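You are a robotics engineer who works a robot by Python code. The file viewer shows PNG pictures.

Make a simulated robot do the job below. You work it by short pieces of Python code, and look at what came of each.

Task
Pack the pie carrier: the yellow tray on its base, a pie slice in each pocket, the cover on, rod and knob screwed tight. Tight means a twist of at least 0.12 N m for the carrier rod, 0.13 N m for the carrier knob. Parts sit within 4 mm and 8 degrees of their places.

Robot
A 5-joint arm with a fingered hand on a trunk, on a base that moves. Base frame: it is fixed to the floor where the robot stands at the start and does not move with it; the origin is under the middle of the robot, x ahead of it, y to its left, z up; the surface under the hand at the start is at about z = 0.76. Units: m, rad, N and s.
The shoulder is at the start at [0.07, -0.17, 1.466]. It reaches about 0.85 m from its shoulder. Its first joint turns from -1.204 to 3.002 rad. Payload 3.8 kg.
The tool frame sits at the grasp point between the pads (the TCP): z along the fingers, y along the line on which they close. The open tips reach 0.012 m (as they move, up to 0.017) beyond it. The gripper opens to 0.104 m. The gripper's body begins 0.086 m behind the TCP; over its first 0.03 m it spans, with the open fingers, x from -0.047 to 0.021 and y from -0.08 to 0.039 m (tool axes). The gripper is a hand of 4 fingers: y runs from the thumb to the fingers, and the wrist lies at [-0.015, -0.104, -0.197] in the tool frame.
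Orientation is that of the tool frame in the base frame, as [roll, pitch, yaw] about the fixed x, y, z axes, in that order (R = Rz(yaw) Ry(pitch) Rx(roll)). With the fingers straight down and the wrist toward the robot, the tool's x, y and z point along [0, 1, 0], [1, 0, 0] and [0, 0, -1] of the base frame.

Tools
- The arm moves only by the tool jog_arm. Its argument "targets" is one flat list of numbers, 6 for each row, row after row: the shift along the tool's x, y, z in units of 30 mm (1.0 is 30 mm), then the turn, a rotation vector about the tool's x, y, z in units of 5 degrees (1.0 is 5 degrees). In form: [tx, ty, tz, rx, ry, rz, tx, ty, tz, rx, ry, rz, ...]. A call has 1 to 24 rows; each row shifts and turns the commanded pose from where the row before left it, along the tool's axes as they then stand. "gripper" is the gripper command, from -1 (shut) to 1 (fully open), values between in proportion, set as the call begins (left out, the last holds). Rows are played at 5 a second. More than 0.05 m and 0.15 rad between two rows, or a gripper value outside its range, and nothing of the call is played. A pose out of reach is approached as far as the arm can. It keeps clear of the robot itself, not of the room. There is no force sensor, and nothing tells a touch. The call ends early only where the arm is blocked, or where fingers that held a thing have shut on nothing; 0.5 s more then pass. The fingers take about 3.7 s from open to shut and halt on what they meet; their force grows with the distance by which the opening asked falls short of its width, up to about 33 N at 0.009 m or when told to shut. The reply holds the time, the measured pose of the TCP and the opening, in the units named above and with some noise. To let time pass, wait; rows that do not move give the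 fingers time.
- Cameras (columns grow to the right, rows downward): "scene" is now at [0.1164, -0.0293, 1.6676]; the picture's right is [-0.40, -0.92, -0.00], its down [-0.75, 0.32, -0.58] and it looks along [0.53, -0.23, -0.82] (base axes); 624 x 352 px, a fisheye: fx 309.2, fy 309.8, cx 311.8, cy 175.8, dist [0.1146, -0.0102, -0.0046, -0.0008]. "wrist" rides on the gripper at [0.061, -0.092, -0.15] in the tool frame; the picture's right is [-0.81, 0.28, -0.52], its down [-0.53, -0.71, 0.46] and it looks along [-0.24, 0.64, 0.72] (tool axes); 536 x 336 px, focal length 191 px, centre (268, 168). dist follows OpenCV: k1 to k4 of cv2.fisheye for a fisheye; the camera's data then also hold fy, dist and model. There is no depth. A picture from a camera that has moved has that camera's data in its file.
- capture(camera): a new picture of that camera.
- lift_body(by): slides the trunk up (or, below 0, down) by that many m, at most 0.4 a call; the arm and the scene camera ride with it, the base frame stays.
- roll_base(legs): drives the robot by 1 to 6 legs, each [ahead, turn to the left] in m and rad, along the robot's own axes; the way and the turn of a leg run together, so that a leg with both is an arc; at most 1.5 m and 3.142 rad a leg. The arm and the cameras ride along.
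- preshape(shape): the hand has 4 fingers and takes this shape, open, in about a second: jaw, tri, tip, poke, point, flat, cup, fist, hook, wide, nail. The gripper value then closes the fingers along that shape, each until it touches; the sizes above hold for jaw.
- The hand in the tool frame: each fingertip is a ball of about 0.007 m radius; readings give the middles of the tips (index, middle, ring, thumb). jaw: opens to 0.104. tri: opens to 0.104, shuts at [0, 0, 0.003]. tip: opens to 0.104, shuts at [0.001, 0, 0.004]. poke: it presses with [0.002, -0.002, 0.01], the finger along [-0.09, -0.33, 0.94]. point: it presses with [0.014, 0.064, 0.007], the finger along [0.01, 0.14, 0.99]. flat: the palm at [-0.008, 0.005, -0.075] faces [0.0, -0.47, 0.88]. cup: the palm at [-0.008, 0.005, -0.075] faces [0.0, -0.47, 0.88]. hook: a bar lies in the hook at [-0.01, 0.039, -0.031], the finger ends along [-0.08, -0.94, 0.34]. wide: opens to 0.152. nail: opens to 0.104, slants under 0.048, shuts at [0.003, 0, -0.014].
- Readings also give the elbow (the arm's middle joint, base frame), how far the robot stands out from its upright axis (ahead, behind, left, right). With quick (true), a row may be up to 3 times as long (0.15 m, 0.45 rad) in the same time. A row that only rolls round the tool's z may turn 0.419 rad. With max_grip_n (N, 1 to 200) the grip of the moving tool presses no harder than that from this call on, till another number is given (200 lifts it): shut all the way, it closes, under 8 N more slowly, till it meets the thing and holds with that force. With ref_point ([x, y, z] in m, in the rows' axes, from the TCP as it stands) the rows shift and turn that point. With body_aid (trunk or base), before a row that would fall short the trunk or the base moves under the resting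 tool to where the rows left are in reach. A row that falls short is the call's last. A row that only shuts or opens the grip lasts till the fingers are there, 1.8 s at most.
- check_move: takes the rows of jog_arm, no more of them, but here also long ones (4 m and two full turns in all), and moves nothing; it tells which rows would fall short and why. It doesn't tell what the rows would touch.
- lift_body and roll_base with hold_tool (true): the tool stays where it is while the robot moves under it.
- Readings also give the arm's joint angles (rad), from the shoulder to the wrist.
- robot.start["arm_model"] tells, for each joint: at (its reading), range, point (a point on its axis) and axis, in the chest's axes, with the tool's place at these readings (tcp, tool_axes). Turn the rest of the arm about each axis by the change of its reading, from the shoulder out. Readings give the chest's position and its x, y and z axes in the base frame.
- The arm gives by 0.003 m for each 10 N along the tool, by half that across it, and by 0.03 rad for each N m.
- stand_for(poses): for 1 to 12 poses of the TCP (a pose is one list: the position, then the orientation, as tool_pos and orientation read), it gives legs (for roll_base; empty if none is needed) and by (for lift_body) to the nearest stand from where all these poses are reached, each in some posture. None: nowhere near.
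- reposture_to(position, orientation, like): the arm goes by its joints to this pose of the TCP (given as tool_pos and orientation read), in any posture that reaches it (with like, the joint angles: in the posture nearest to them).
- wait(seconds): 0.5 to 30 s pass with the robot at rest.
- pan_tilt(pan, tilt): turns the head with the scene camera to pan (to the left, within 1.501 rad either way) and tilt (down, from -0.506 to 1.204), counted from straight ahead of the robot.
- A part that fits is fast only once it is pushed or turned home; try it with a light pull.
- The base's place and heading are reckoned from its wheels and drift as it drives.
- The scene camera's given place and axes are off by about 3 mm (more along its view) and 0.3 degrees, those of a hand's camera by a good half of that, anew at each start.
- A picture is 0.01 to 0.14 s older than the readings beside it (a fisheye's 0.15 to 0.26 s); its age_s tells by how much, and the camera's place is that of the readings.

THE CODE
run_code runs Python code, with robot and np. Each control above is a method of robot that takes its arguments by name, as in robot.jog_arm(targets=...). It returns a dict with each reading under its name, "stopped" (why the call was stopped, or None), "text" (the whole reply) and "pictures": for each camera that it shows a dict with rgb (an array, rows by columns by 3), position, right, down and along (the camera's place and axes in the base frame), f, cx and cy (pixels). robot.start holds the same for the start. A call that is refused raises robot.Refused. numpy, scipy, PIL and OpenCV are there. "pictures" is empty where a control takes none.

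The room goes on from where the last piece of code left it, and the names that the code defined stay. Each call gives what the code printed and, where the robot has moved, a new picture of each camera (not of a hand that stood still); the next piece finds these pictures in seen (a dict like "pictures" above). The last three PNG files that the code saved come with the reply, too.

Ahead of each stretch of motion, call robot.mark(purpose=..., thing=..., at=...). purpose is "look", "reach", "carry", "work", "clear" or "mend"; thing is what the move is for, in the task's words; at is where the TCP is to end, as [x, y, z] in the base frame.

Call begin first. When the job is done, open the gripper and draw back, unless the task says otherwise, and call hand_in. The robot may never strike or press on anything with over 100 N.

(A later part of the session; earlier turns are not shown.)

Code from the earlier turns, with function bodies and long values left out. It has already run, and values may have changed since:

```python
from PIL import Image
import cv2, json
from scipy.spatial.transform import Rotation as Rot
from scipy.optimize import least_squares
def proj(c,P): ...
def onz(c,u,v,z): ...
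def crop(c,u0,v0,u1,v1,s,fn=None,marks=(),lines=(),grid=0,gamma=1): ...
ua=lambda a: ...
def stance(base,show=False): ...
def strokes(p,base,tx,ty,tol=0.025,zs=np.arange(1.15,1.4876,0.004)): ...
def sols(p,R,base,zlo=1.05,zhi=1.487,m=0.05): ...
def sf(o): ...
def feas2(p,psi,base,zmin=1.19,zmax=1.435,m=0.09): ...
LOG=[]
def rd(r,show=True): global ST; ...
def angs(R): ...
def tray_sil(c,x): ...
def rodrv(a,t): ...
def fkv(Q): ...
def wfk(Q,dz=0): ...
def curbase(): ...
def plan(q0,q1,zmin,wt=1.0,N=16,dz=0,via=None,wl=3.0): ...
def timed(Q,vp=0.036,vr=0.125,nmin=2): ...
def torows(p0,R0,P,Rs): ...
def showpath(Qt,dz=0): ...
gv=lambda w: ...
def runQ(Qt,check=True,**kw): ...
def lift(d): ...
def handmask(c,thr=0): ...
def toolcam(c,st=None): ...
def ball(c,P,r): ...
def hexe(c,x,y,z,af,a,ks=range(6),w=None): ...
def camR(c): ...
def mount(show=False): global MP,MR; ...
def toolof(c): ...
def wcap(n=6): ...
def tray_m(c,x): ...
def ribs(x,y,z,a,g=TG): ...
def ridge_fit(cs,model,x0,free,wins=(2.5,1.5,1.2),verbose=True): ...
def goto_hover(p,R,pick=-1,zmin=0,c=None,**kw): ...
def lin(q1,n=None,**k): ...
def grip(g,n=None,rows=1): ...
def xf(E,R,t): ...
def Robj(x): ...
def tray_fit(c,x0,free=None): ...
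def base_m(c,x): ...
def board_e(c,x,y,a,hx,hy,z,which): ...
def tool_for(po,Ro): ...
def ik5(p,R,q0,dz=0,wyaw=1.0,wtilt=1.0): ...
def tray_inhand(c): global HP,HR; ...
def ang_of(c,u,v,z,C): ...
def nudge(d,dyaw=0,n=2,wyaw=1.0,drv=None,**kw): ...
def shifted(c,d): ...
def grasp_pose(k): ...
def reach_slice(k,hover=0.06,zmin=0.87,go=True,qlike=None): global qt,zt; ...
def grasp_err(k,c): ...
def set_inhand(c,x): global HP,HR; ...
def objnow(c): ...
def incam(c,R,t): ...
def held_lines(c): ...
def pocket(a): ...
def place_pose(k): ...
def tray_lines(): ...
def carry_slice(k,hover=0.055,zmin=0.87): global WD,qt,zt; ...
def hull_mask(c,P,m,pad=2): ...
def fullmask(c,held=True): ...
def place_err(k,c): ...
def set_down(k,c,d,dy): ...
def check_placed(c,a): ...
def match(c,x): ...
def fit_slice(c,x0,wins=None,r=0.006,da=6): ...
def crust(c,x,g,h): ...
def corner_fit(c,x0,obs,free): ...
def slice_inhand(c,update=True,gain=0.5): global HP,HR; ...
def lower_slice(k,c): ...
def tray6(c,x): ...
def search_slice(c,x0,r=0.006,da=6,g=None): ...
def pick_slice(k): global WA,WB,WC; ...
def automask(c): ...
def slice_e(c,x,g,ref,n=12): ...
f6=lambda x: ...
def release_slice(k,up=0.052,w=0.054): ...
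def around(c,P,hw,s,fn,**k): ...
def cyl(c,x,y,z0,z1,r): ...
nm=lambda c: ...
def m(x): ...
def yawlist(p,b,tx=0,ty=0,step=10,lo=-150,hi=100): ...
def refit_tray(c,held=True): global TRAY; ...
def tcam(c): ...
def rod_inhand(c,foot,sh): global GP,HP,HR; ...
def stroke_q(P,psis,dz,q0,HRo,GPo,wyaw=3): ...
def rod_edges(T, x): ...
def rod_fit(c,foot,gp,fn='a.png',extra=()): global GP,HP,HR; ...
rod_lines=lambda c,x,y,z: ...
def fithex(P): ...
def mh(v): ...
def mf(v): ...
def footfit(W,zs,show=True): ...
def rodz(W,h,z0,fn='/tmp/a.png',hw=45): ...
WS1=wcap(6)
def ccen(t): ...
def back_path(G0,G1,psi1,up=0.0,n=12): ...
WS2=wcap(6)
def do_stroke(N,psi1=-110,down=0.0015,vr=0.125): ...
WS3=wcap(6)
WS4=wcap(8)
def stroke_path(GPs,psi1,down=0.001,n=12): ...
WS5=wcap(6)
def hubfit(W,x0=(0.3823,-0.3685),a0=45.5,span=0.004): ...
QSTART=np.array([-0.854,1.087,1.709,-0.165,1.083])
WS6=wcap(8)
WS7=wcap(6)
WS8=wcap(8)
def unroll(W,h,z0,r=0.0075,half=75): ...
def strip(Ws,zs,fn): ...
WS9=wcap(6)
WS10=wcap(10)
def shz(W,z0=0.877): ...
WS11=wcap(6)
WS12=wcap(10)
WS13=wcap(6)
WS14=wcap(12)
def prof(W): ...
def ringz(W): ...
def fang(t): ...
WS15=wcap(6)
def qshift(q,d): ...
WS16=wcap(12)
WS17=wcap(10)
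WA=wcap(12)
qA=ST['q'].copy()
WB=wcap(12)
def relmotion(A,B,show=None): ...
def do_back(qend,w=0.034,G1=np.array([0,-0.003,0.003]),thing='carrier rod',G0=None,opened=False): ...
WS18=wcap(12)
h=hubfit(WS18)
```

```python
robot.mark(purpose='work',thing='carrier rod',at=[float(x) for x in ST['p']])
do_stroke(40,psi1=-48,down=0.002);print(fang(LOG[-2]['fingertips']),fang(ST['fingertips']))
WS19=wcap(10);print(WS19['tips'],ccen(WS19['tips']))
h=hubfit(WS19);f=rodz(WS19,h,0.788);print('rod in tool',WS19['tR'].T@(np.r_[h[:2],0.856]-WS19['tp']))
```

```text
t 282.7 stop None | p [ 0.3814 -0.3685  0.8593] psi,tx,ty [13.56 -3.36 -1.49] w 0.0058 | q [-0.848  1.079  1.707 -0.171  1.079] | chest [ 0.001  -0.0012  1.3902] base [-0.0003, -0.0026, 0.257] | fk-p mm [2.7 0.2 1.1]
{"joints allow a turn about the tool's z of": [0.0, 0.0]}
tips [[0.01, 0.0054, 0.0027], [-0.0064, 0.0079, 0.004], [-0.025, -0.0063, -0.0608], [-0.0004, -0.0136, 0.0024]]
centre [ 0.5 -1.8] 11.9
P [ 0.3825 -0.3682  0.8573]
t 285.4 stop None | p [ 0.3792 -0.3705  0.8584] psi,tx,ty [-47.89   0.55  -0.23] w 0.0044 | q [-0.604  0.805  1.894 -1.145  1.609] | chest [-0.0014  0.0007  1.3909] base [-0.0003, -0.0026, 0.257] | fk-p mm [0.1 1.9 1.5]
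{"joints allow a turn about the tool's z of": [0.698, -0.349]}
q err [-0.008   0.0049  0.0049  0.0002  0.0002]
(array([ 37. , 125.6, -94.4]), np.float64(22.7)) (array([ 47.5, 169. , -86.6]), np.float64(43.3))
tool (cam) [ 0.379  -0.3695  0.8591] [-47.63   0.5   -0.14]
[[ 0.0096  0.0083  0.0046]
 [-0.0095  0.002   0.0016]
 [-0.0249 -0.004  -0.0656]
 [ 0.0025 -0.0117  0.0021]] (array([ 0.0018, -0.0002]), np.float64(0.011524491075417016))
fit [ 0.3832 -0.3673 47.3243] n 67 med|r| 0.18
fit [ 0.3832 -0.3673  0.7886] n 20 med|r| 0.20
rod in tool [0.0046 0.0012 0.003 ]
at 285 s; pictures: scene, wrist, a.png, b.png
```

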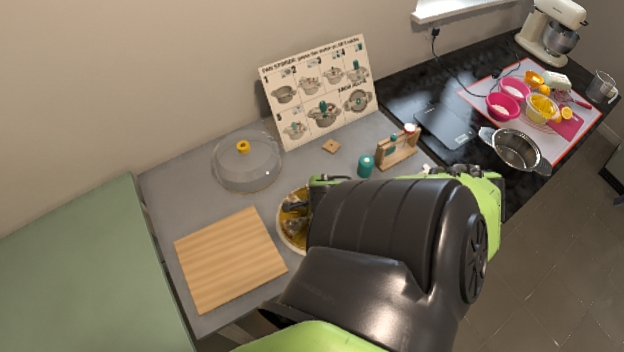

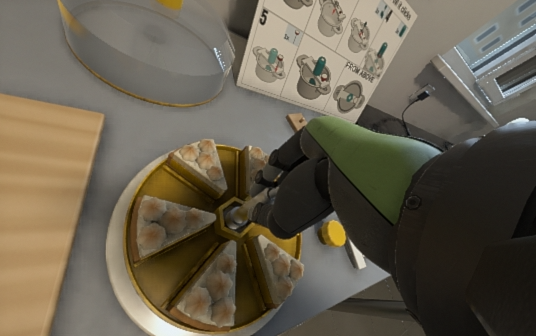

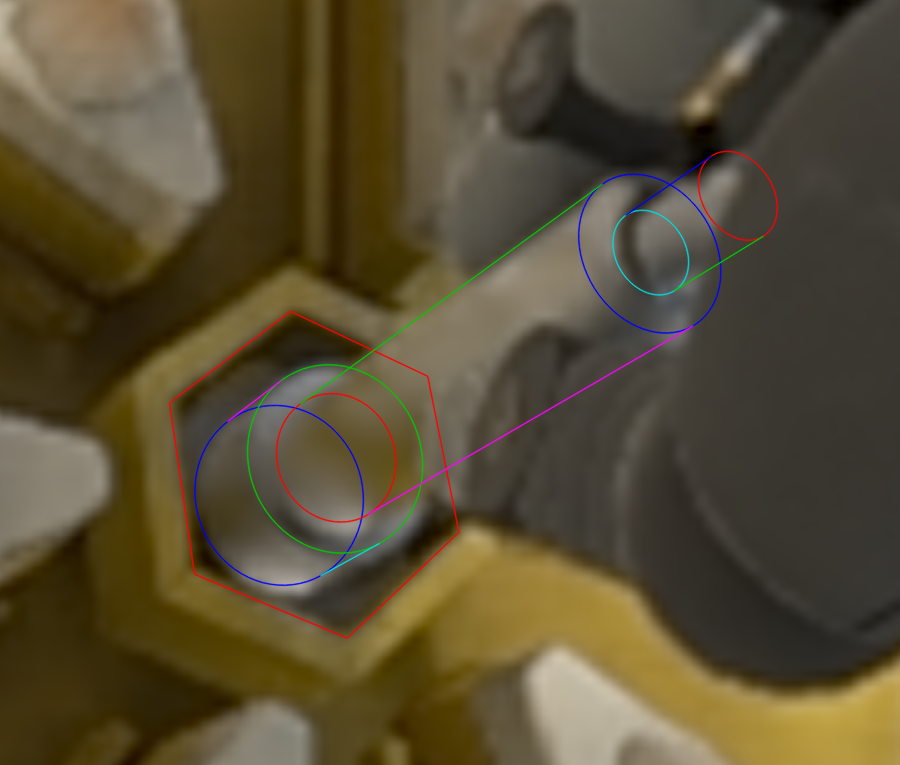

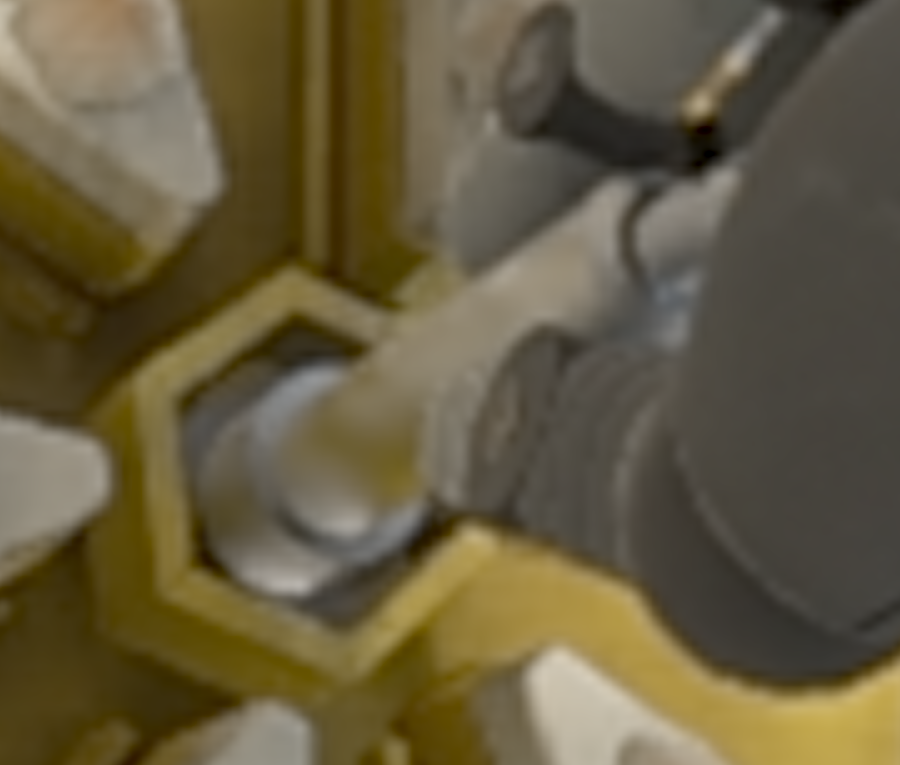

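```python
G=np.array([0.0,-0.0018,0.003]);Q,P=stroke_path(G,-110,0.0,n=6);print(P)
Qt=timed(Q);p,R,_=wfk(Qt)
robot.mark(purpose='work',thing='carrier rod',at=[float(x) for x in p[-1]])
runQ(Qt);print(fang(ST['fingertips']))
WS20=wcap(10);print(WS20['tips'],ccen(WS20['tips']))
h=hubfit(WS20);f=rodz(WS20,h,0.790);print('rod in tool',WS20['tR'].T@(np.r_[h[:2],0.856]-WS20['tp']))
print(np.round(shz(WS20,0.878),4))
```

```text
[ 0.378  -0.3673  0.8569]
t 287.9 stop None | p [ 0.3791 -0.37    0.8584] psi,tx,ty [-109.79   -2.33    0.63] w 0.0001 | q [-0.199  0.569  1.688 -1.881  2.178] | chest [-0.0009  0.0011  1.3901] base [-0.0003, -0.0026, 0.257] | fk-p mm [-0.9  2.   0.1]
{"joints allow a turn about the tool's z of": [0.0, 0.0]}
q err [ 0.0007 -0.0013 -0.0008  0.0034 -0.0025]
(array([  26.1,  147.7, -177. ]), np.float64(-1.0))
tool (cam) [ 0.3795 -0.3699  0.8589] [-109.85   -2.56    0.79]
[[ 0.0103  0.004   0.0037]
 [-0.0102  0.0051  0.0041]
 [-0.0249 -0.004  -0.0656]
 [-0.012  -0.0018 -0.0032]] (array([-0.0003, -0.0012]), np.float64(0.011759051673033998))
fit [ 0.3825 -0.3701 44.5512] n 77 med|r| 0.20
fit [ 0.3825 -0.3701  0.7899] n 22 med|r| 0.20
rod in tool [ 0.0029 -0.001   0.0029]
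fit [ 0.3825 -0.3701 44.5512] n 77 med|r| 0.20
[0.876  0.8071]
at 288 s; pictures: scene, wrist, a.png, b.png
```

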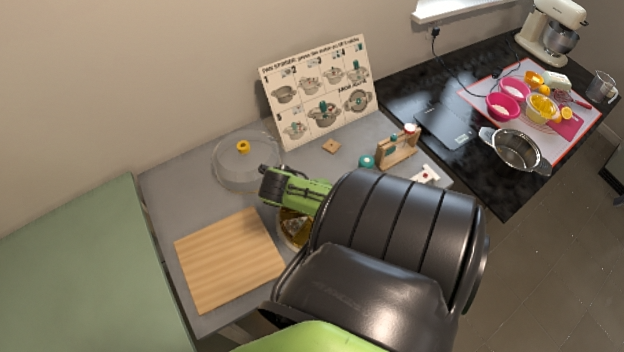

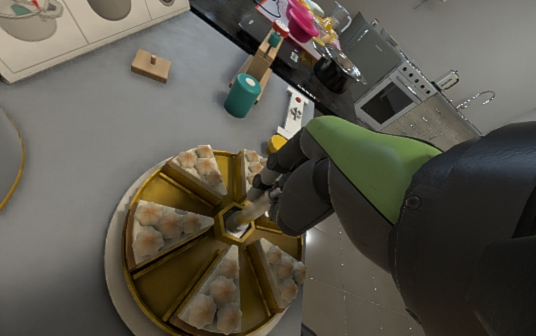

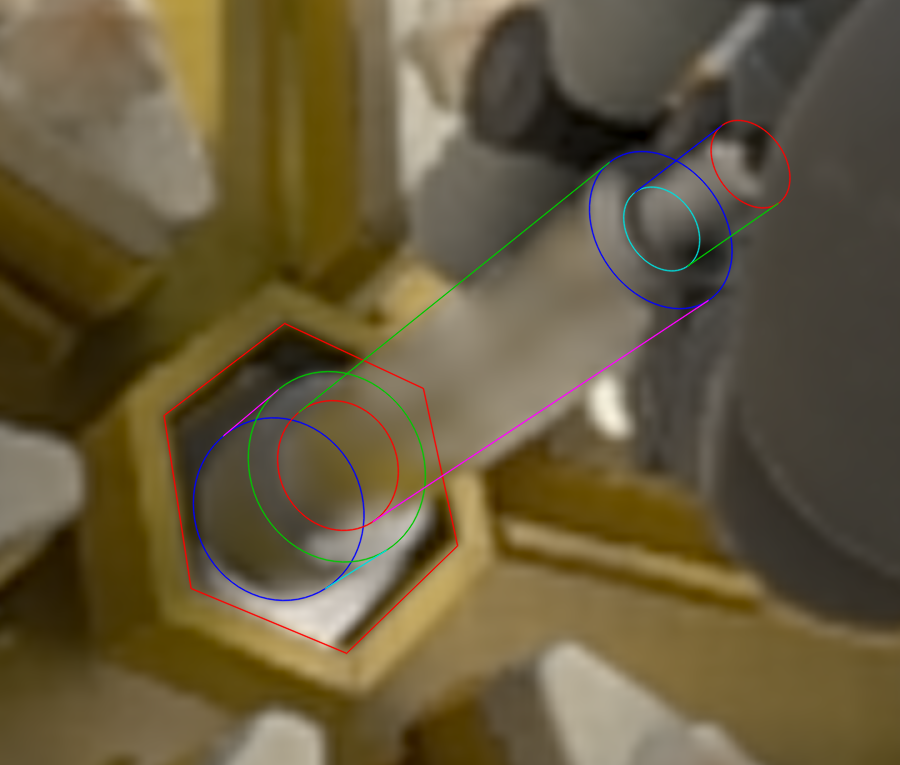

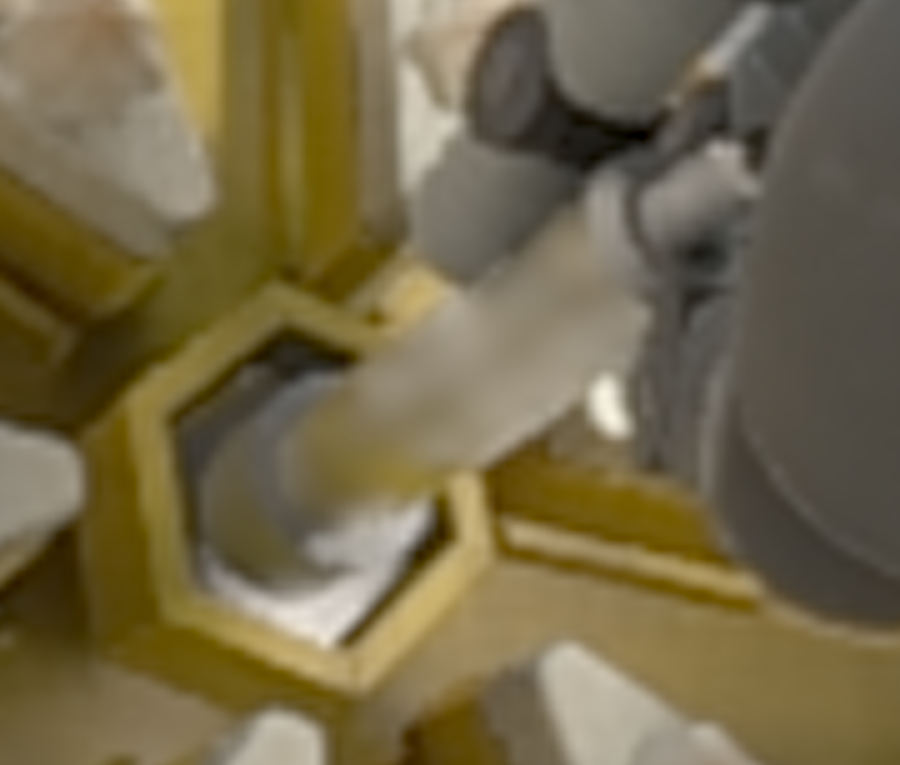

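```python
do_back(qshift(QSTART,[-0.001,0.0036,0]),G0=np.array([0.002,-0.0022,0.003]),G1=np.array([-0.004,-0.002,0.003]))
WS21=wcap(12);print(WS21['tips'])
h=hubfit(WS21);f=rodz(WS21,h,0.787)
print('rod in tool',WS21['tR'].T@(np.r_[h[:2],0.856]-WS21['tp']))
print(np.round(shz(WS21,0.875),4),ringz(WS21))
```

```text
dev [5.7 2.9 3.1]
t 293.1 stop None | p [ 0.3834 -0.3633  0.8607] psi,tx,ty [13.5  -3.64 -1.21] w 0.0343 | q [-0.846  1.073  1.719 -0.183  1.077] | chest [0.0003 0.0003 1.3903] base [-0.0003, -0.0026, 0.257] | fk-p mm [-0.2  0.7  0.2]
{"joints allow a turn about the tool's z of": [0.0, 0.0]}
q err [ 0.0075 -0.0079 -0.0012 -0.0066  0.0001]
tool (cam) [ 0.3838 -0.3635  0.8609] [13.68 -3.69 -1.26]
[[ 0.0092  0.0238  0.0041]
 [-0.0088  0.0246  0.0024]
 [-0.0251 -0.0078 -0.0556]
 [ 0.0011 -0.025   0.0029]]
fit [ 0.3831 -0.3676 45.6266] n 67 med|r| 0.10
fit [ 0.3831 -0.3676  0.7868] n 22 med|r| 0.10
rod in tool [-0.0037 -0.002   0.0049]
fit [ 0.3831 -0.3676 45.6266] n 67 med|r| 0.10
fit [ 0.3831 -0.3676 45.6266] n 67 med|r| 0.10
[0.8742 0.8033] 0.8037041104689624
at 293 s; pictures: scene, wrist, a.png, b.png
```

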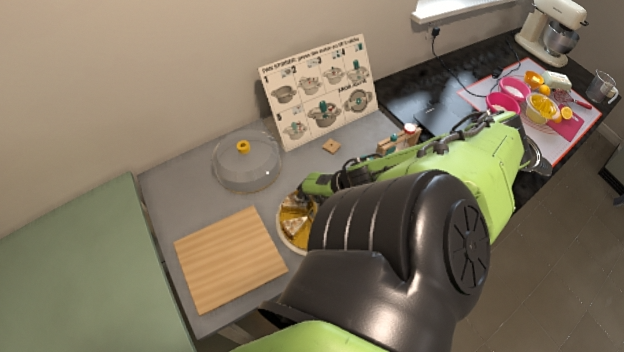

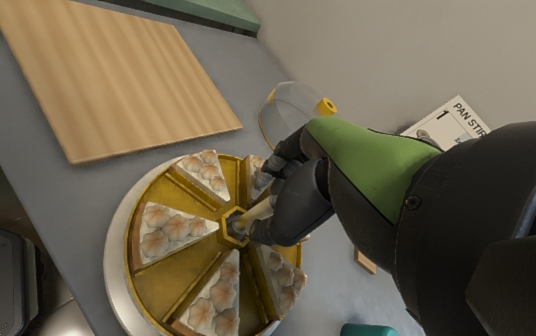

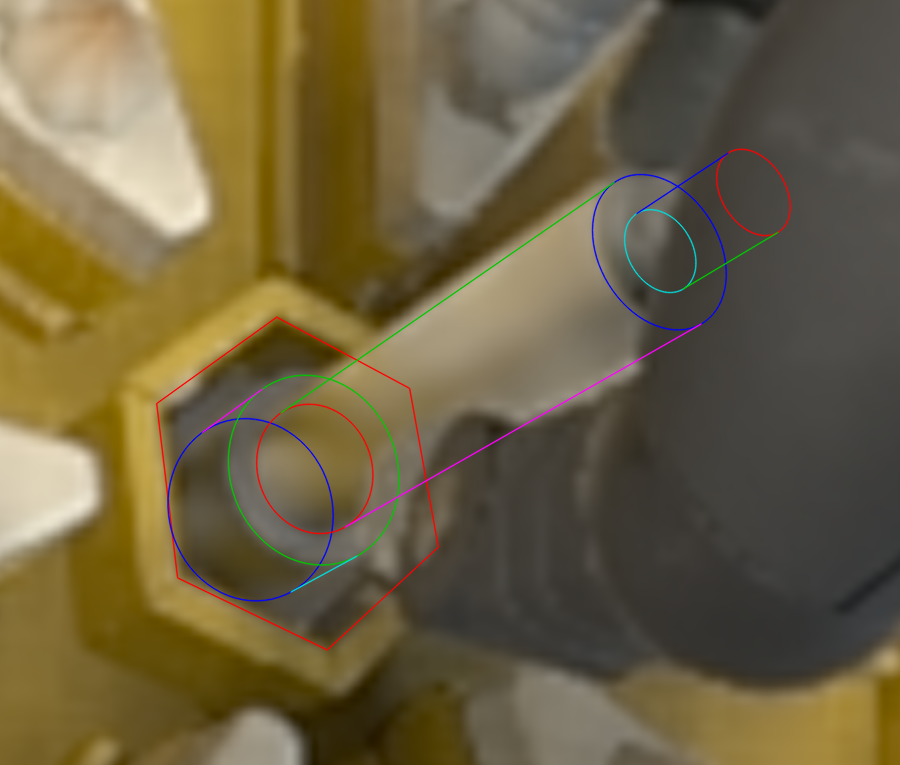

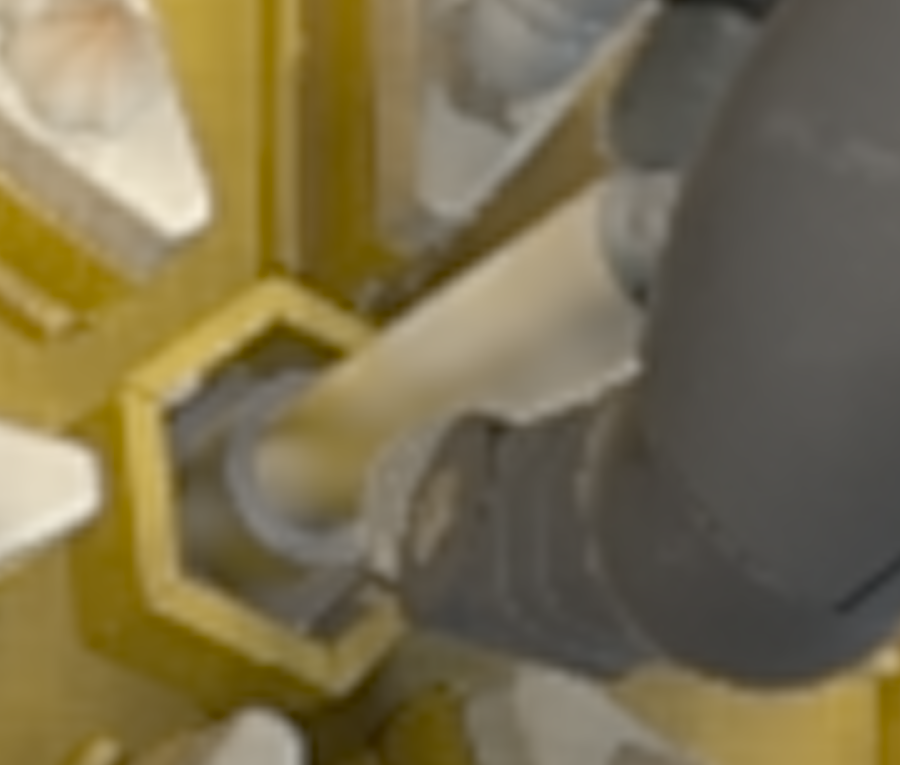

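```python
def do_stroke(N,G,psi1=-110,down=0.0015,vr=0.125):
    grip(-1,N);c_,r_=ccen(ST['fingertips']);print('centre',np.round(c_*1e3,1),round(r_*1e3,1))
    if np.linalg.norm(c_-G[:2])>0.005 or not 0.0105<r_<0.0165: print('odd grip');return False
    G=(np.r_[c_,0.003]+G)/2;Q,P=stroke_path(G,psi1,down);print('P',P);Qt=timed(Q,vr=vr);p,R,_=wfk(Qt)
    robot.mark(purpose='work',thing='carrier rod',at=[float(x) for x in p[-1]])
    return runQ(Qt)
robot.mark(purpose='work',thing='carrier rod',at=[float(x) for x in ST['p']])
do_stroke(28,np.array([-0.0044,-0.0025,0.003]),down=0.0015);print(fang(LOG[-2]['fingertips']),fang(ST['fingertips']))
WS22=wcap(10);print(WS22['tips'],ccen(WS22['tips']))
h=hubfit(WS22);f=rodz(WS22,h,0.7895);print('rod in tool',WS22['tR'].T@(np.r_[h[:2],0.856]-WS22['tp']))
print(np.round(shz(WS22,0.877),4))
```

```text
t 295.0 stop None | p [ 0.3803 -0.364   0.8609] psi,tx,ty [13.61 -3.53 -1.21] w 0.0062 | q [-0.848  1.073  1.717 -0.18   1.077] | chest [0.0002 0.0001 1.3903] base [-0.0003, -0.0026, 0.257] | fk-p mm [ 1.7  0.6 -0.6]
{"joints allow a turn about the tool's z of": [0.0, 0.0]}
tips [[0.0082, 0.0029, 0.0021], [-0.0093, 0.0085, 0.0039], [-0.0245, -0.0074, -0.0603], [0.0003, -0.0145, 0.0032]]
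centre [-3.2 -2.4] 12.5
P [ 0.3807 -0.3677  0.8573]
t 299.3 stop None | p [ 0.387  -0.3728  0.8593] psi,tx,ty [-109.97   -2.55    0.75] w 0.0015 | q [-0.178  0.572  1.669 -1.88   2.169] | chest [0.0009 0.0004 1.3903] base [-0.0003, -0.0026, 0.257] | fk-p mm [-0.5  2.1  0.3]
{"joints allow a turn about the tool's z of": [0.0, 0.0]}
q err [ 0.0072  0.0003 -0.0033 -0.0005 -0.0037]
(array([ 25.2, 119.3, -74. ]), np.float64(23.5)) (array([-28. , 111.2, -77.3]), np.float64(1.9))
tool (cam) [ 0.3863 -0.3718  0.8594] [-109.83   -2.52    0.76]
[[ 0.0058 -0.0058 -0.0007]
 [-0.0092  0.0111  0.0046]
 [-0.0254 -0.0041 -0.0662]
 [-0.0022 -0.0119  0.0017]] (array([-0.0048, -0.0001]), np.float64(0.012054210573300389))
fit [ 0.3814 -0.3697 45.0318] n 75 med|r| 0.11
fit [ 0.3814 -0.3697  0.789 ] n 24 med|r| 0.25
rod in tool [-0.0054 -0.0005  0.0033]
fit [ 0.3814 -0.3697 45.0318] n 75 med|r| 0.11
[0.877  0.8055]
at 299 s; pictures: scene, wrist, a.png, b.png
```

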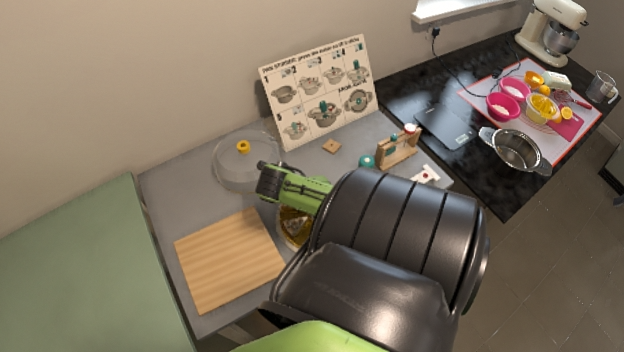

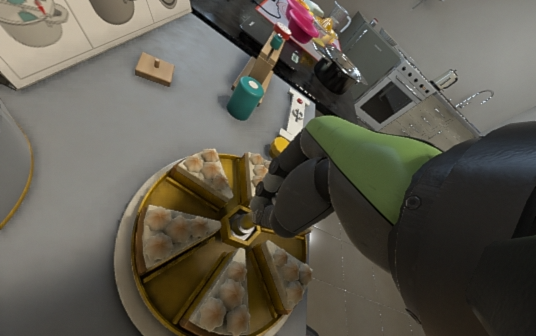

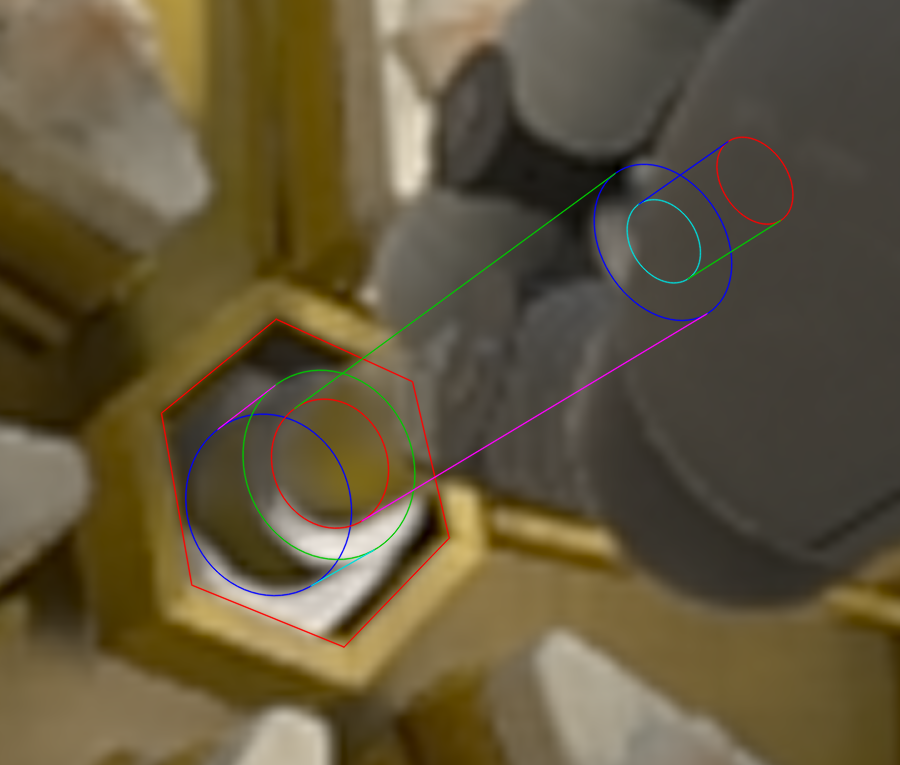

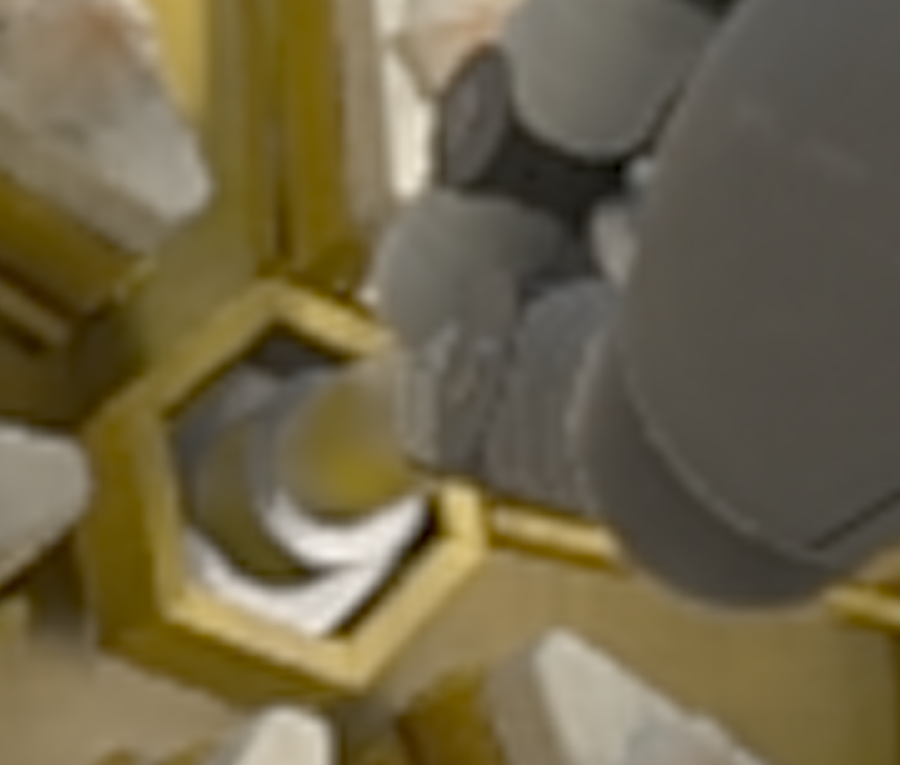

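```python
do_back(qshift(QSTART,[-0.0012,0.0022,0]),G0=np.array([-0.0055,-0.001,0.003]),G1=np.array([-0.003,-0.002,0.003]))
WS23=wcap(12);print(WS23['tips'])
h=hubfit(WS23);f=rodz(WS23,h,0.7868)
print('rod in tool',WS23['tR'].T@(np.r_[h[:2],0.856]-WS23['tp']))
print(np.round(shz(WS23,0.8745),4),ringz(WS23))
```

```text
dev [2.6 1.1 1.6]
t 304.7 stop None | p [ 0.3796 -0.3647  0.8605] psi,tx,ty [14.46 -3.13 -1.32] w 0.036 | q [-0.857  1.08   1.717 -0.171  1.07 ] | chest [ 0.     -0.0001  1.3893] base [-0.0003, -0.0026, 0.257] | fk-p mm [-0.3  0.6 -1.2]
{"joints allow a turn about the tool's z of": [0.0, 0.0]}
q err [-0.0014 -0.0047  0.0001  0.0014 -0.011 ]
tool (cam) [ 0.3803 -0.3656  0.8597] [14.54 -3.26 -1.38]
[[ 0.009   0.0235  0.0046]
 [-0.0089  0.0242  0.0037]
 [-0.024  -0.0067 -0.0557]
 [ 0.0001 -0.0246  0.0027]]
fit [ 0.3828 -0.3689 45.9885] n 66 med|r| 0.10
fit [ 0.3828 -0.3689  0.7862] n 23 med|r| 0.12
rod in tool [-0.0037  0.0013  0.0039]
fit [ 0.3828 -0.3689 45.9885] n 66 med|r| 0.10
fit [ 0.3828 -0.3689 45.9885] n 66 med|r| 0.10
[0.8736 0.8025] 0.803353602810852
at 305 s; pictures: scene, wrist, a.png, b.png
```

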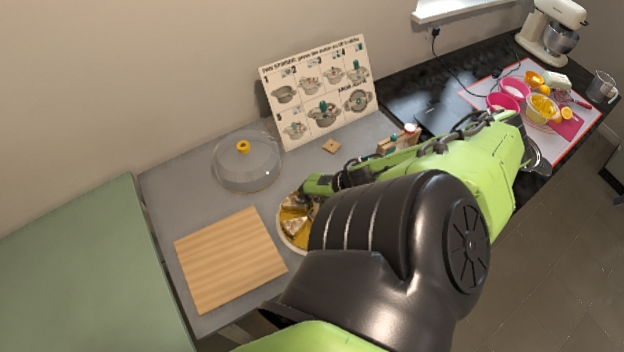

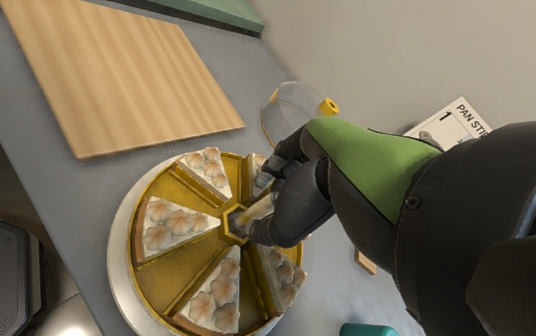

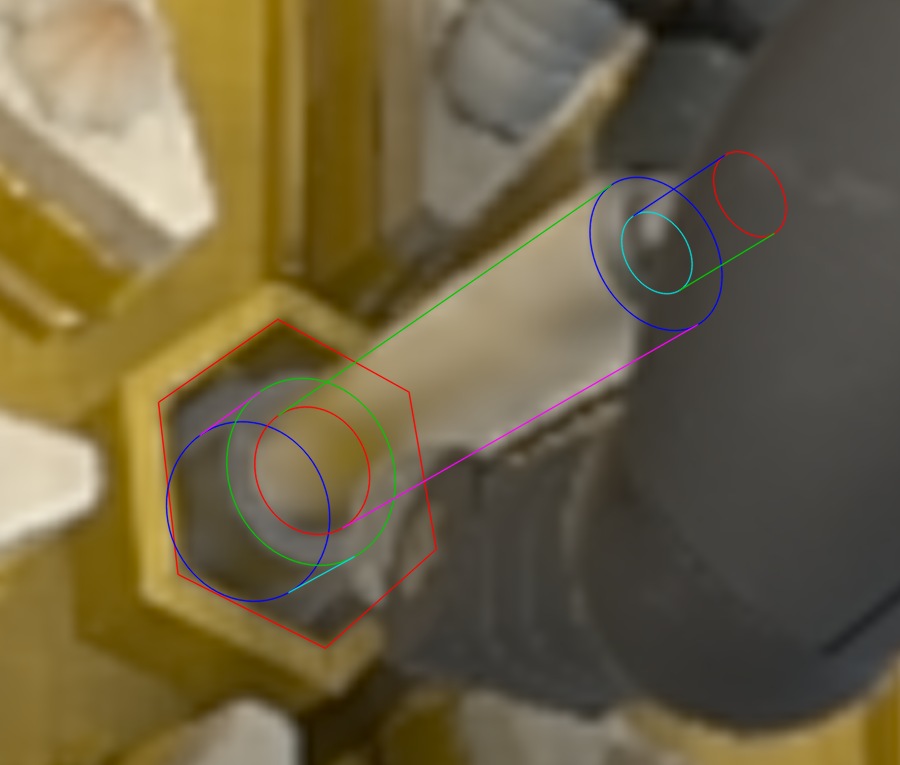

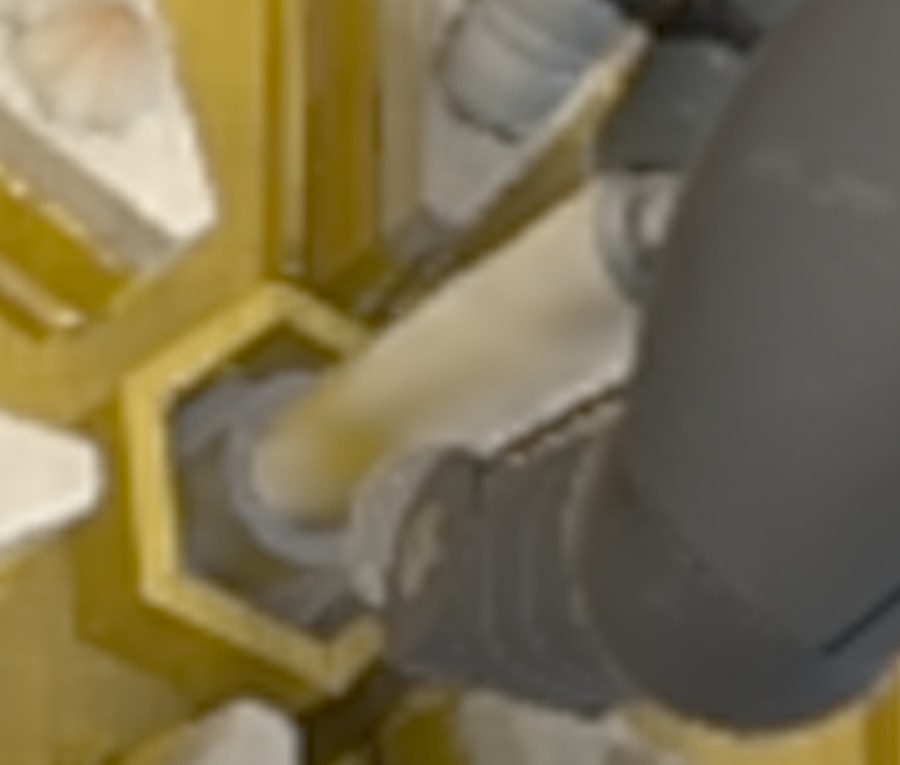

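```python
HS=[]
def rod_stroke(N,Wstart,zg,down=0.0015):
    h=hubfit(Wstart);g=Wstart['tR'].T@(np.r_[h[:2],0.856]-Wstart['tp']);G=np.r_[g[:2]-[0.0004,0.0012],0.003]
    robot.mark(purpose='work',thing='carrier rod',at=[float(x) for x in ST['p']])
    ok=do_stroke(N,G,down=down);print(fang(LOG[-2]['fingertips']),fang(ST['fingertips']))
    W=wcap(10);print(W['tips'],ccen(W['tips']))
    h=hubfit(W);f=rodz(W,h,zg+0.0025);g=W['tR'].T@(np.r_[h[:2],0.856]-W['tp']);print('rod in tool',g,'hub angle',h[2])
    W['g']=g;W['h']=h;HS.append(W);return ok,W
def rod_back(W,zg,off=(-0.0006,0.0018,0)):
    G0=np.r_[W['g'][:2]-[0.0004,0.0008],0.003]
    do_back(qshift(QSTART,off),G0=G0,G1=np.array([-0.003,-0.002,0.003]))
    W=wcap(12);h=hubfit(W);f=rodz(W,h,zg);print('rod in tool',W['tR'].T@(np.r_[h[:2],0.856]-W['tp']))
    print('HEIGHT',round(f[2],4),np.round(shz(W,zg+0.0875),4),round(ringz(W),4));W['z']=f[2];HS.append(W);return W
def ringz(W):
    Z,I=prof(W);g=np.gradient(I.mean(1));k=(Z>0.798)&(Z<0.807);w=np.clip(g[k]-0.4*g[k].max(),0,None);return (Z[k]*w).sum()/w.sum()
print([round(ringz(W),4) for W in (WS16,WS18,WS21,WS23)])
ok,WE=rod_stroke(24,WS23,0.786)
if ok and abs(WE['h'][2]-45)<2.5: WS24=rod_back(WE,0.786)
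```

```text
fit [ 0.3819 -0.3668 45.3194] n 62 med|r| 0.10
fit [ 0.3824 -0.3663 45.2845] n 69 med|r| 0.10
fit [ 0.3831 -0.3676 45.6266] n 67 med|r| 0.10
fit [ 0.3828 -0.3689 45.9885] n 66 med|r| 0.10
[np.float64(0.8045), np.float64(0.804), np.float64(0.8037), np.float64(0.8032)]
fit [ 0.3828 -0.3689 45.9885] n 66 med|r| 0.10
t 306.8 stop None | p [ 0.3792 -0.3642  0.8601] psi,tx,ty [14.35 -3.13 -1.32] w 0.0079 | q [-0.857  1.079  1.717 -0.171  1.068] | chest [ 0.0001 -0.      1.3893] base [-0.0003, -0.0026, 0.257] | fk-p mm [-0.1  0.2 -1. ]
{"joints allow a turn about the tool's z of": [0.0, 0.0]}
tips [[0.0084, 0.0056, 0.003], [-0.0098, 0.0122, 0.0045], [-0.0257, -0.0073, -0.061], [0.0013, -0.0122, 0.0018]]
centre [-3.9  0.2] 13.4
P [ 0.3804 -0.3678  0.8562]
t 311.2 stop None | p [ 0.3879 -0.3704  0.8597] psi,tx,ty [-110.13   -2.38    0.52] w 0.0023 | q [-0.169  0.569  1.665 -1.888  2.166] | chest [ 0.0012 -0.001   1.3887] base [-0.0003, -0.0026, 0.257] | fk-p mm [ 0.5 -0.2 -0.9]
{"joints allow a turn about the tool's z of": [0.0, 0.0]}
q err [ 0.0124  0.0013 -0.0075 -0.0067 -0.005 ]
(array([ 23.9, 116.3, -67.4]), np.float64(24.3)) (array([-36.7, 143.3, -89.8]), np.float64(5.6))
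tool (cam) [ 0.3875 -0.3706  0.8584] [-110.16   -2.52    0.44]
[[ 0.01   -0.0041  0.0006]
 [-0.0111  0.0116  0.0052]
 [-0.0252 -0.0041 -0.0659]
 [-0.0005 -0.0094  0.0018]] (array([-0.0005,  0.0037]), np.float64(0.013150095056690654))
fit [ 0.3818 -0.3699 45.8647] n 79 med|r| 0.10
fit [ 0.3818 -0.3699  0.7889] n 24 med|r| 0.40
rod in tool [-0.0056  0.0011  0.0025] hub angle 45.86474903844366
dev [3.5 2.1 0.8]
t 316.5 stop None | p [ 0.3784 -0.3653  0.8603] psi,tx,ty [14.17 -3.47 -1.03] w 0.0348 | q [-0.853  1.072  1.707 -0.157  1.068] | chest [ 0.0002 -0.0004  1.3928] base [-0.0003, -0.0026, 0.257] | fk-p mm [1.  0.6 1.1]
{"joints allow a turn about the tool's z of": [0.0, 0.0]}
q err [ 0.0011 -0.0122 -0.0078  0.0138 -0.0123]
tool (cam) [ 0.3799 -0.3639  0.8599] [14.27 -3.63 -0.94]
fit [ 0.3823 -0.3668 46.7928] n 60 med|r| 0.12
fit [ 0.3823 -0.3668  0.7857] n 19 med|r| 0.29
rod in tool [-0.0034  0.0014  0.004 ]
fit [ 0.3823 -0.3668 46.7928] n 60 med|r| 0.12
fit [ 0.3823 -0.3668 46.7928] n 60 med|r| 0.12
HEIGHT 0.7857 [0.8733 0.8025] 0.8068
at 317 s; pictures: scene, wrist, a.png, b.png
```

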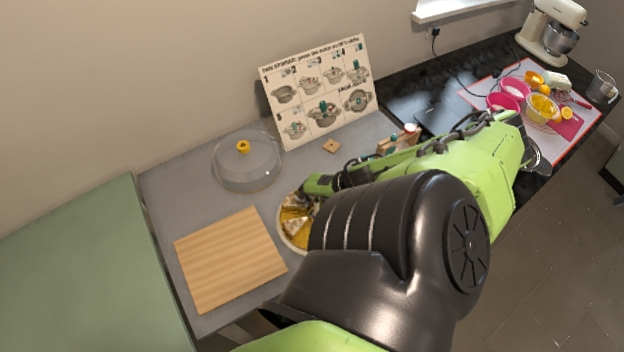

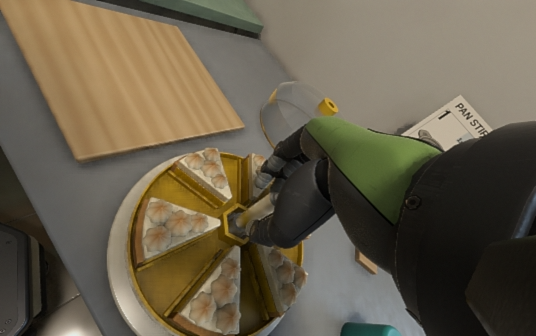

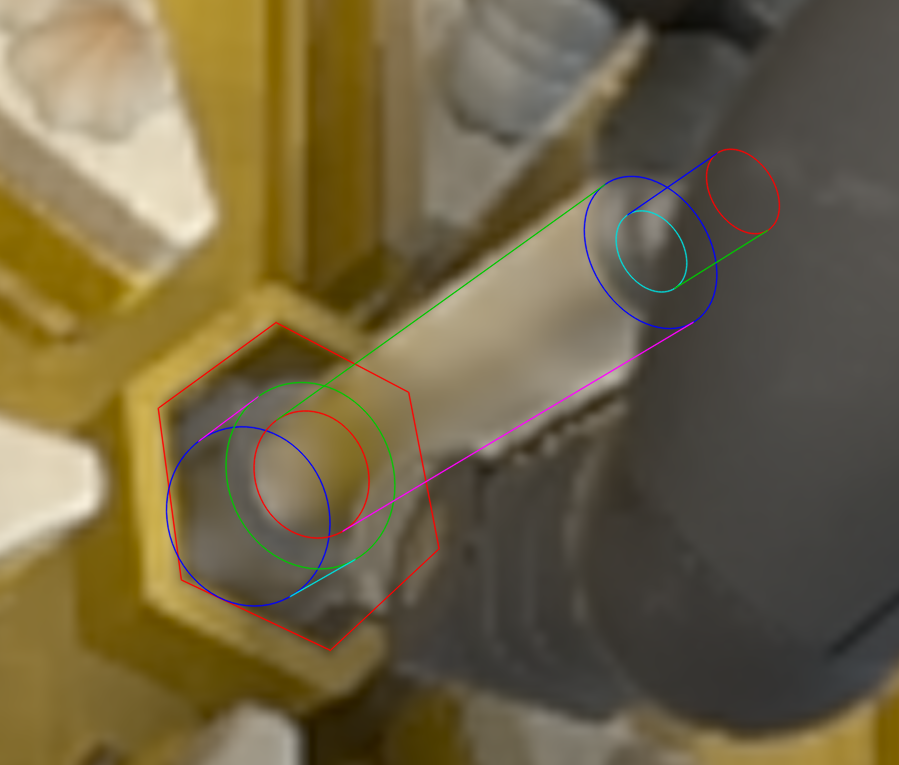

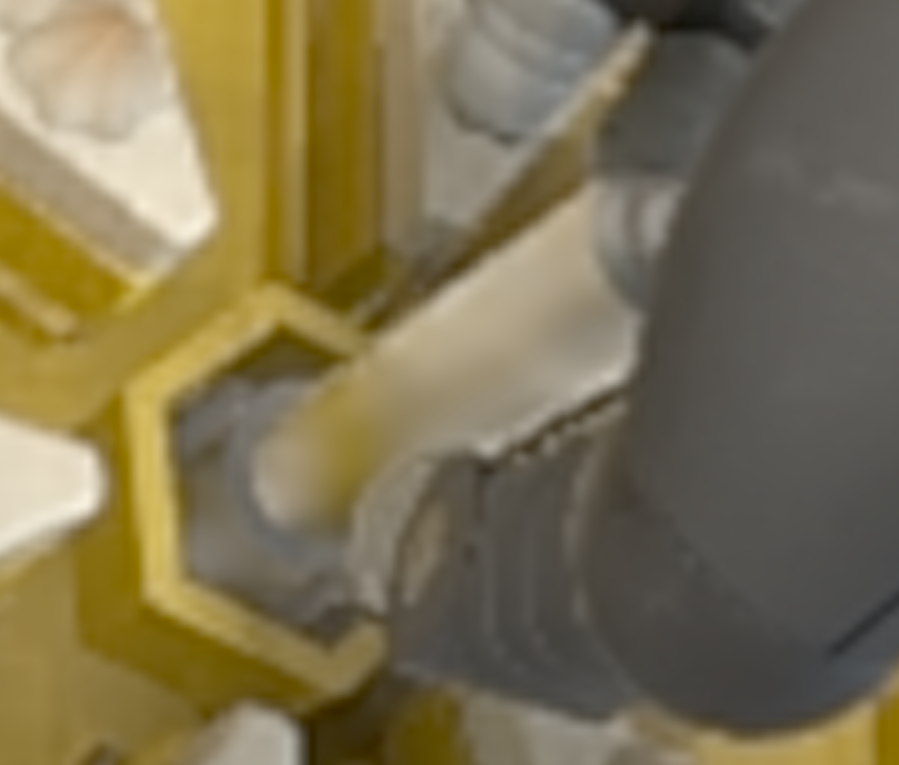

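```python
REF=WS18;hR=hubfit(REF)
def planewarp(W,xy,z,half=0.11,n=330):
    g=np.linspace(-half,half,n);X,Y=np.meshgrid(g+xy[0],g+xy[1]);P=np.stack([X,Y,np.full_like(X,z)],-1)
    uv=proj(W,P.reshape(-1,3)).reshape(n,n,2).astype(np.float32);return cv2.remap(W['rgb'].astype(np.float32),uv[...,0],uv[...,1],cv2.INTER_CUBIC),uv
def regcam(W):
    A=REF;ga=cv2.cvtColor(np.clip(A['rgb'],0,255).astype(np.uint8),cv2.COLOR_RGB2GRAY);b=W['rgb'].astype(np.float32);b=b*A['rgb'].mean()/b.mean();gb=cv2.cvtColor(np.clip(b,0,255).astype(np.uint8),cv2.COLOR_RGB2GRAY)
    S=3;up=lambda g:cv2.resize(g,None,fx=S,fy=S,interpolation=cv2.INTER_CUBIC)
    m=np.zeros(ga.shape,np.uint8);cv2.fillPoly(m,[np.array([[5,5],[170,10],[255,120],[262,150],[225,200],[222,240],[250,262],[310,262],[300,330],[90,330],[60,170]])],255)
    pa=cv2.goodFeaturesToTrack(ga,300,0.02,4,mask=m);pb,st,_=cv2.calcOpticalFlowPyrLK(up(ga),up(gb),(pa+.5)*S-.5,None,winSize=(33,33),maxLevel=3);pb=(pb+.5)/S-.5
    pa,pb=pa[st[:,0]>0,0],pb[st[:,0]>0,0]
    P=np.array([onz(A,*p,0.805) for p in pa]);far=np.linalg.norm(P[:,:2]-hR[:2],axis=1)>0.13;P[far]=[onz(A,*p,0.772) for p in pa[far]]
    Rc=np.stack([A['right'],A['down'],A['along']],1);Rw=np.stack([W['right'],W['down'],W['along']],1);r0=Rot.from_matrix(Rw@Rc.T).as_rotvec()
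    def res(x):
        X=(P-A['position']-x[3:])@(Rot.from_rotvec(x[:3]).as_matrix()@Rc);return np.r_[(X[:,:2]/X[:,2:]*A['f']+[A['cx'],A['cy']]-pb).ravel(),(x[:3]-r0)*100]
    s=least_squares(res,np.r_[r0,W['position']-A['position']],loss='soft_l1',f_scale=0.1);Rn=Rot.from_rotvec(s.x[:3]).as_matrix()@Rc
    c=dict(nm(W));c['position']=A['position']+s.x[3:];c['right'],c['down'],c['along']=Rn.T;return c
def shoulder2(W):
    c=regcam(W);d=c['position'][:2]-hR[:2];an=np.degrees(np.arctan2(d[1],d[0]))
    out=[]
    for r,zr,ar in((0.0075,(0.868,0.883),(-55,-5)),):
        A=np.radians(an+np.linspace(*ar,40));Z=np.linspace(*zr,151)
        P=np.stack(np.broadcast_arrays(hR[0]+r*np.cos(A)[None],hR[1]+r*np.sin(A)[None],Z[:,None]),-1)
        uv=proj(c,P.reshape(-1,3)).reshape(len(Z),len(A),2)
        from scipy.ndimage import map_coordinates,gaussian_filter1d
        I=np.stack([map_coordinates(c['rgb'][...,k].astype(float),[uv[...,1],uv[...,0]],order=3) for k in range(3)],-1).mean(1)
        y=(I[:,0]-I[:,2])/I.mean(1);g=-np.gradient(gaussian_filter1d(y,4));w=np.clip(g-0.4*g.max(),0,None);out.append((Z*w).sum()/w.sum())
    return out[0]
STARTS=[WS2,WS4,WS6,WS8,WS10,WS12,WS14,WS16,WS18,WS21,WS23,WS24]
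zz=np.array([shoulder2(W) for W in STARTS])*1e3;print(np.round(zz,2),np.round(np.diff(zz),2))
```

```text
fit [ 0.3824 -0.3663 45.2845] n 69 med|r| 0.10
[878.5  877.5  878.03 877.65 877.   876.11 876.34 876.18 876.2  874.63 876.22 874.24] [-1.    0.53 -0.38 -0.65 -0.89  0.22 -0.15  0.02 -1.56  1.59 -1.99]
at 317 s; pictures: none, as the robot has not moved
```

```python
from scipy.ndimage import map_coordinates,gaussian_filter1d
ENDS=[WS1,WS3,WS5,WS7,WS9,WS11,WS13,WS15,WS17,WS20,WS22,WE]
import io,contextlib
def quiet(f,*a,**k):
    with contextlib.redirect_stdout(io.StringIO()): return f(*a,**k)
def endprof(W):
    h=W['h'] if 'h' in W else quiet(hubfit,W);W['h']=h;d=W['position'][:2]-h[:2];an=np.degrees(np.arctan2(d[1],d[0]))
    A=np.radians(an+np.linspace(35,60,20));Z=np.linspace(0.780,0.825,226)
    P=np.stack(np.broadcast_arrays(h[0]+0.0105*np.cos(A)[None],h[1]+0.0105*np.sin(A)[None],Z[:,None]),-1)
    uv=proj(W,P.reshape(-1,3)).reshape(len(Z),len(A),2);return Z,map_coordinates(W['rgb'].astype(float).mean(2),[uv[...,1],uv[...,0]],order=3).mean(1)
def endz(W):
    Z,I=endprof(W);g=np.gradient(I);o=[]
    for (a,b),s in(((0.786,0.797),-1),((0.801,0.812),1)):
        k=(Z>a)&(Z<b);gg=s*g[k];w=np.clip(gg-0.4*gg.max(),0,None);o.append((Z[k]*w).sum()/w.sum()*1e3)
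    return np.round(o,2)
for W in ENDS: print(endz(W))
def tile(Ws,fn,s=7,hw=19):
    T=[]
    for W in Ws:
        u,v=proj(W,np.r_[W['h'][:2],0.8]);T.append(crop(W,u-hw,v-hw,u+hw+.01,v+hw+.01,s,gamma=0.7)[:2*hw*s,:2*hw*s])
    while len(T)%4: T.append(T[0]*0)
    Image.fromarray(np.vstack([np.hstack(T[i:i+4]) for i in range(0,len(T),4)])).save(fn)
tile(ENDS,'/tmp/a.png')
```

```text
[792.7  807.41]
[791.7  806.46]
[791.56 806.7 ]
[790.87 807.52]
[790.84 805.55]
[790.57 806.31]
[789.82 806.56]
[789.16 806.21]
[789.79 804.73]
[789.12 805.17]
[789.16 803.52]
[788.42 803.19]
at 317 s; pictures: a.png
```

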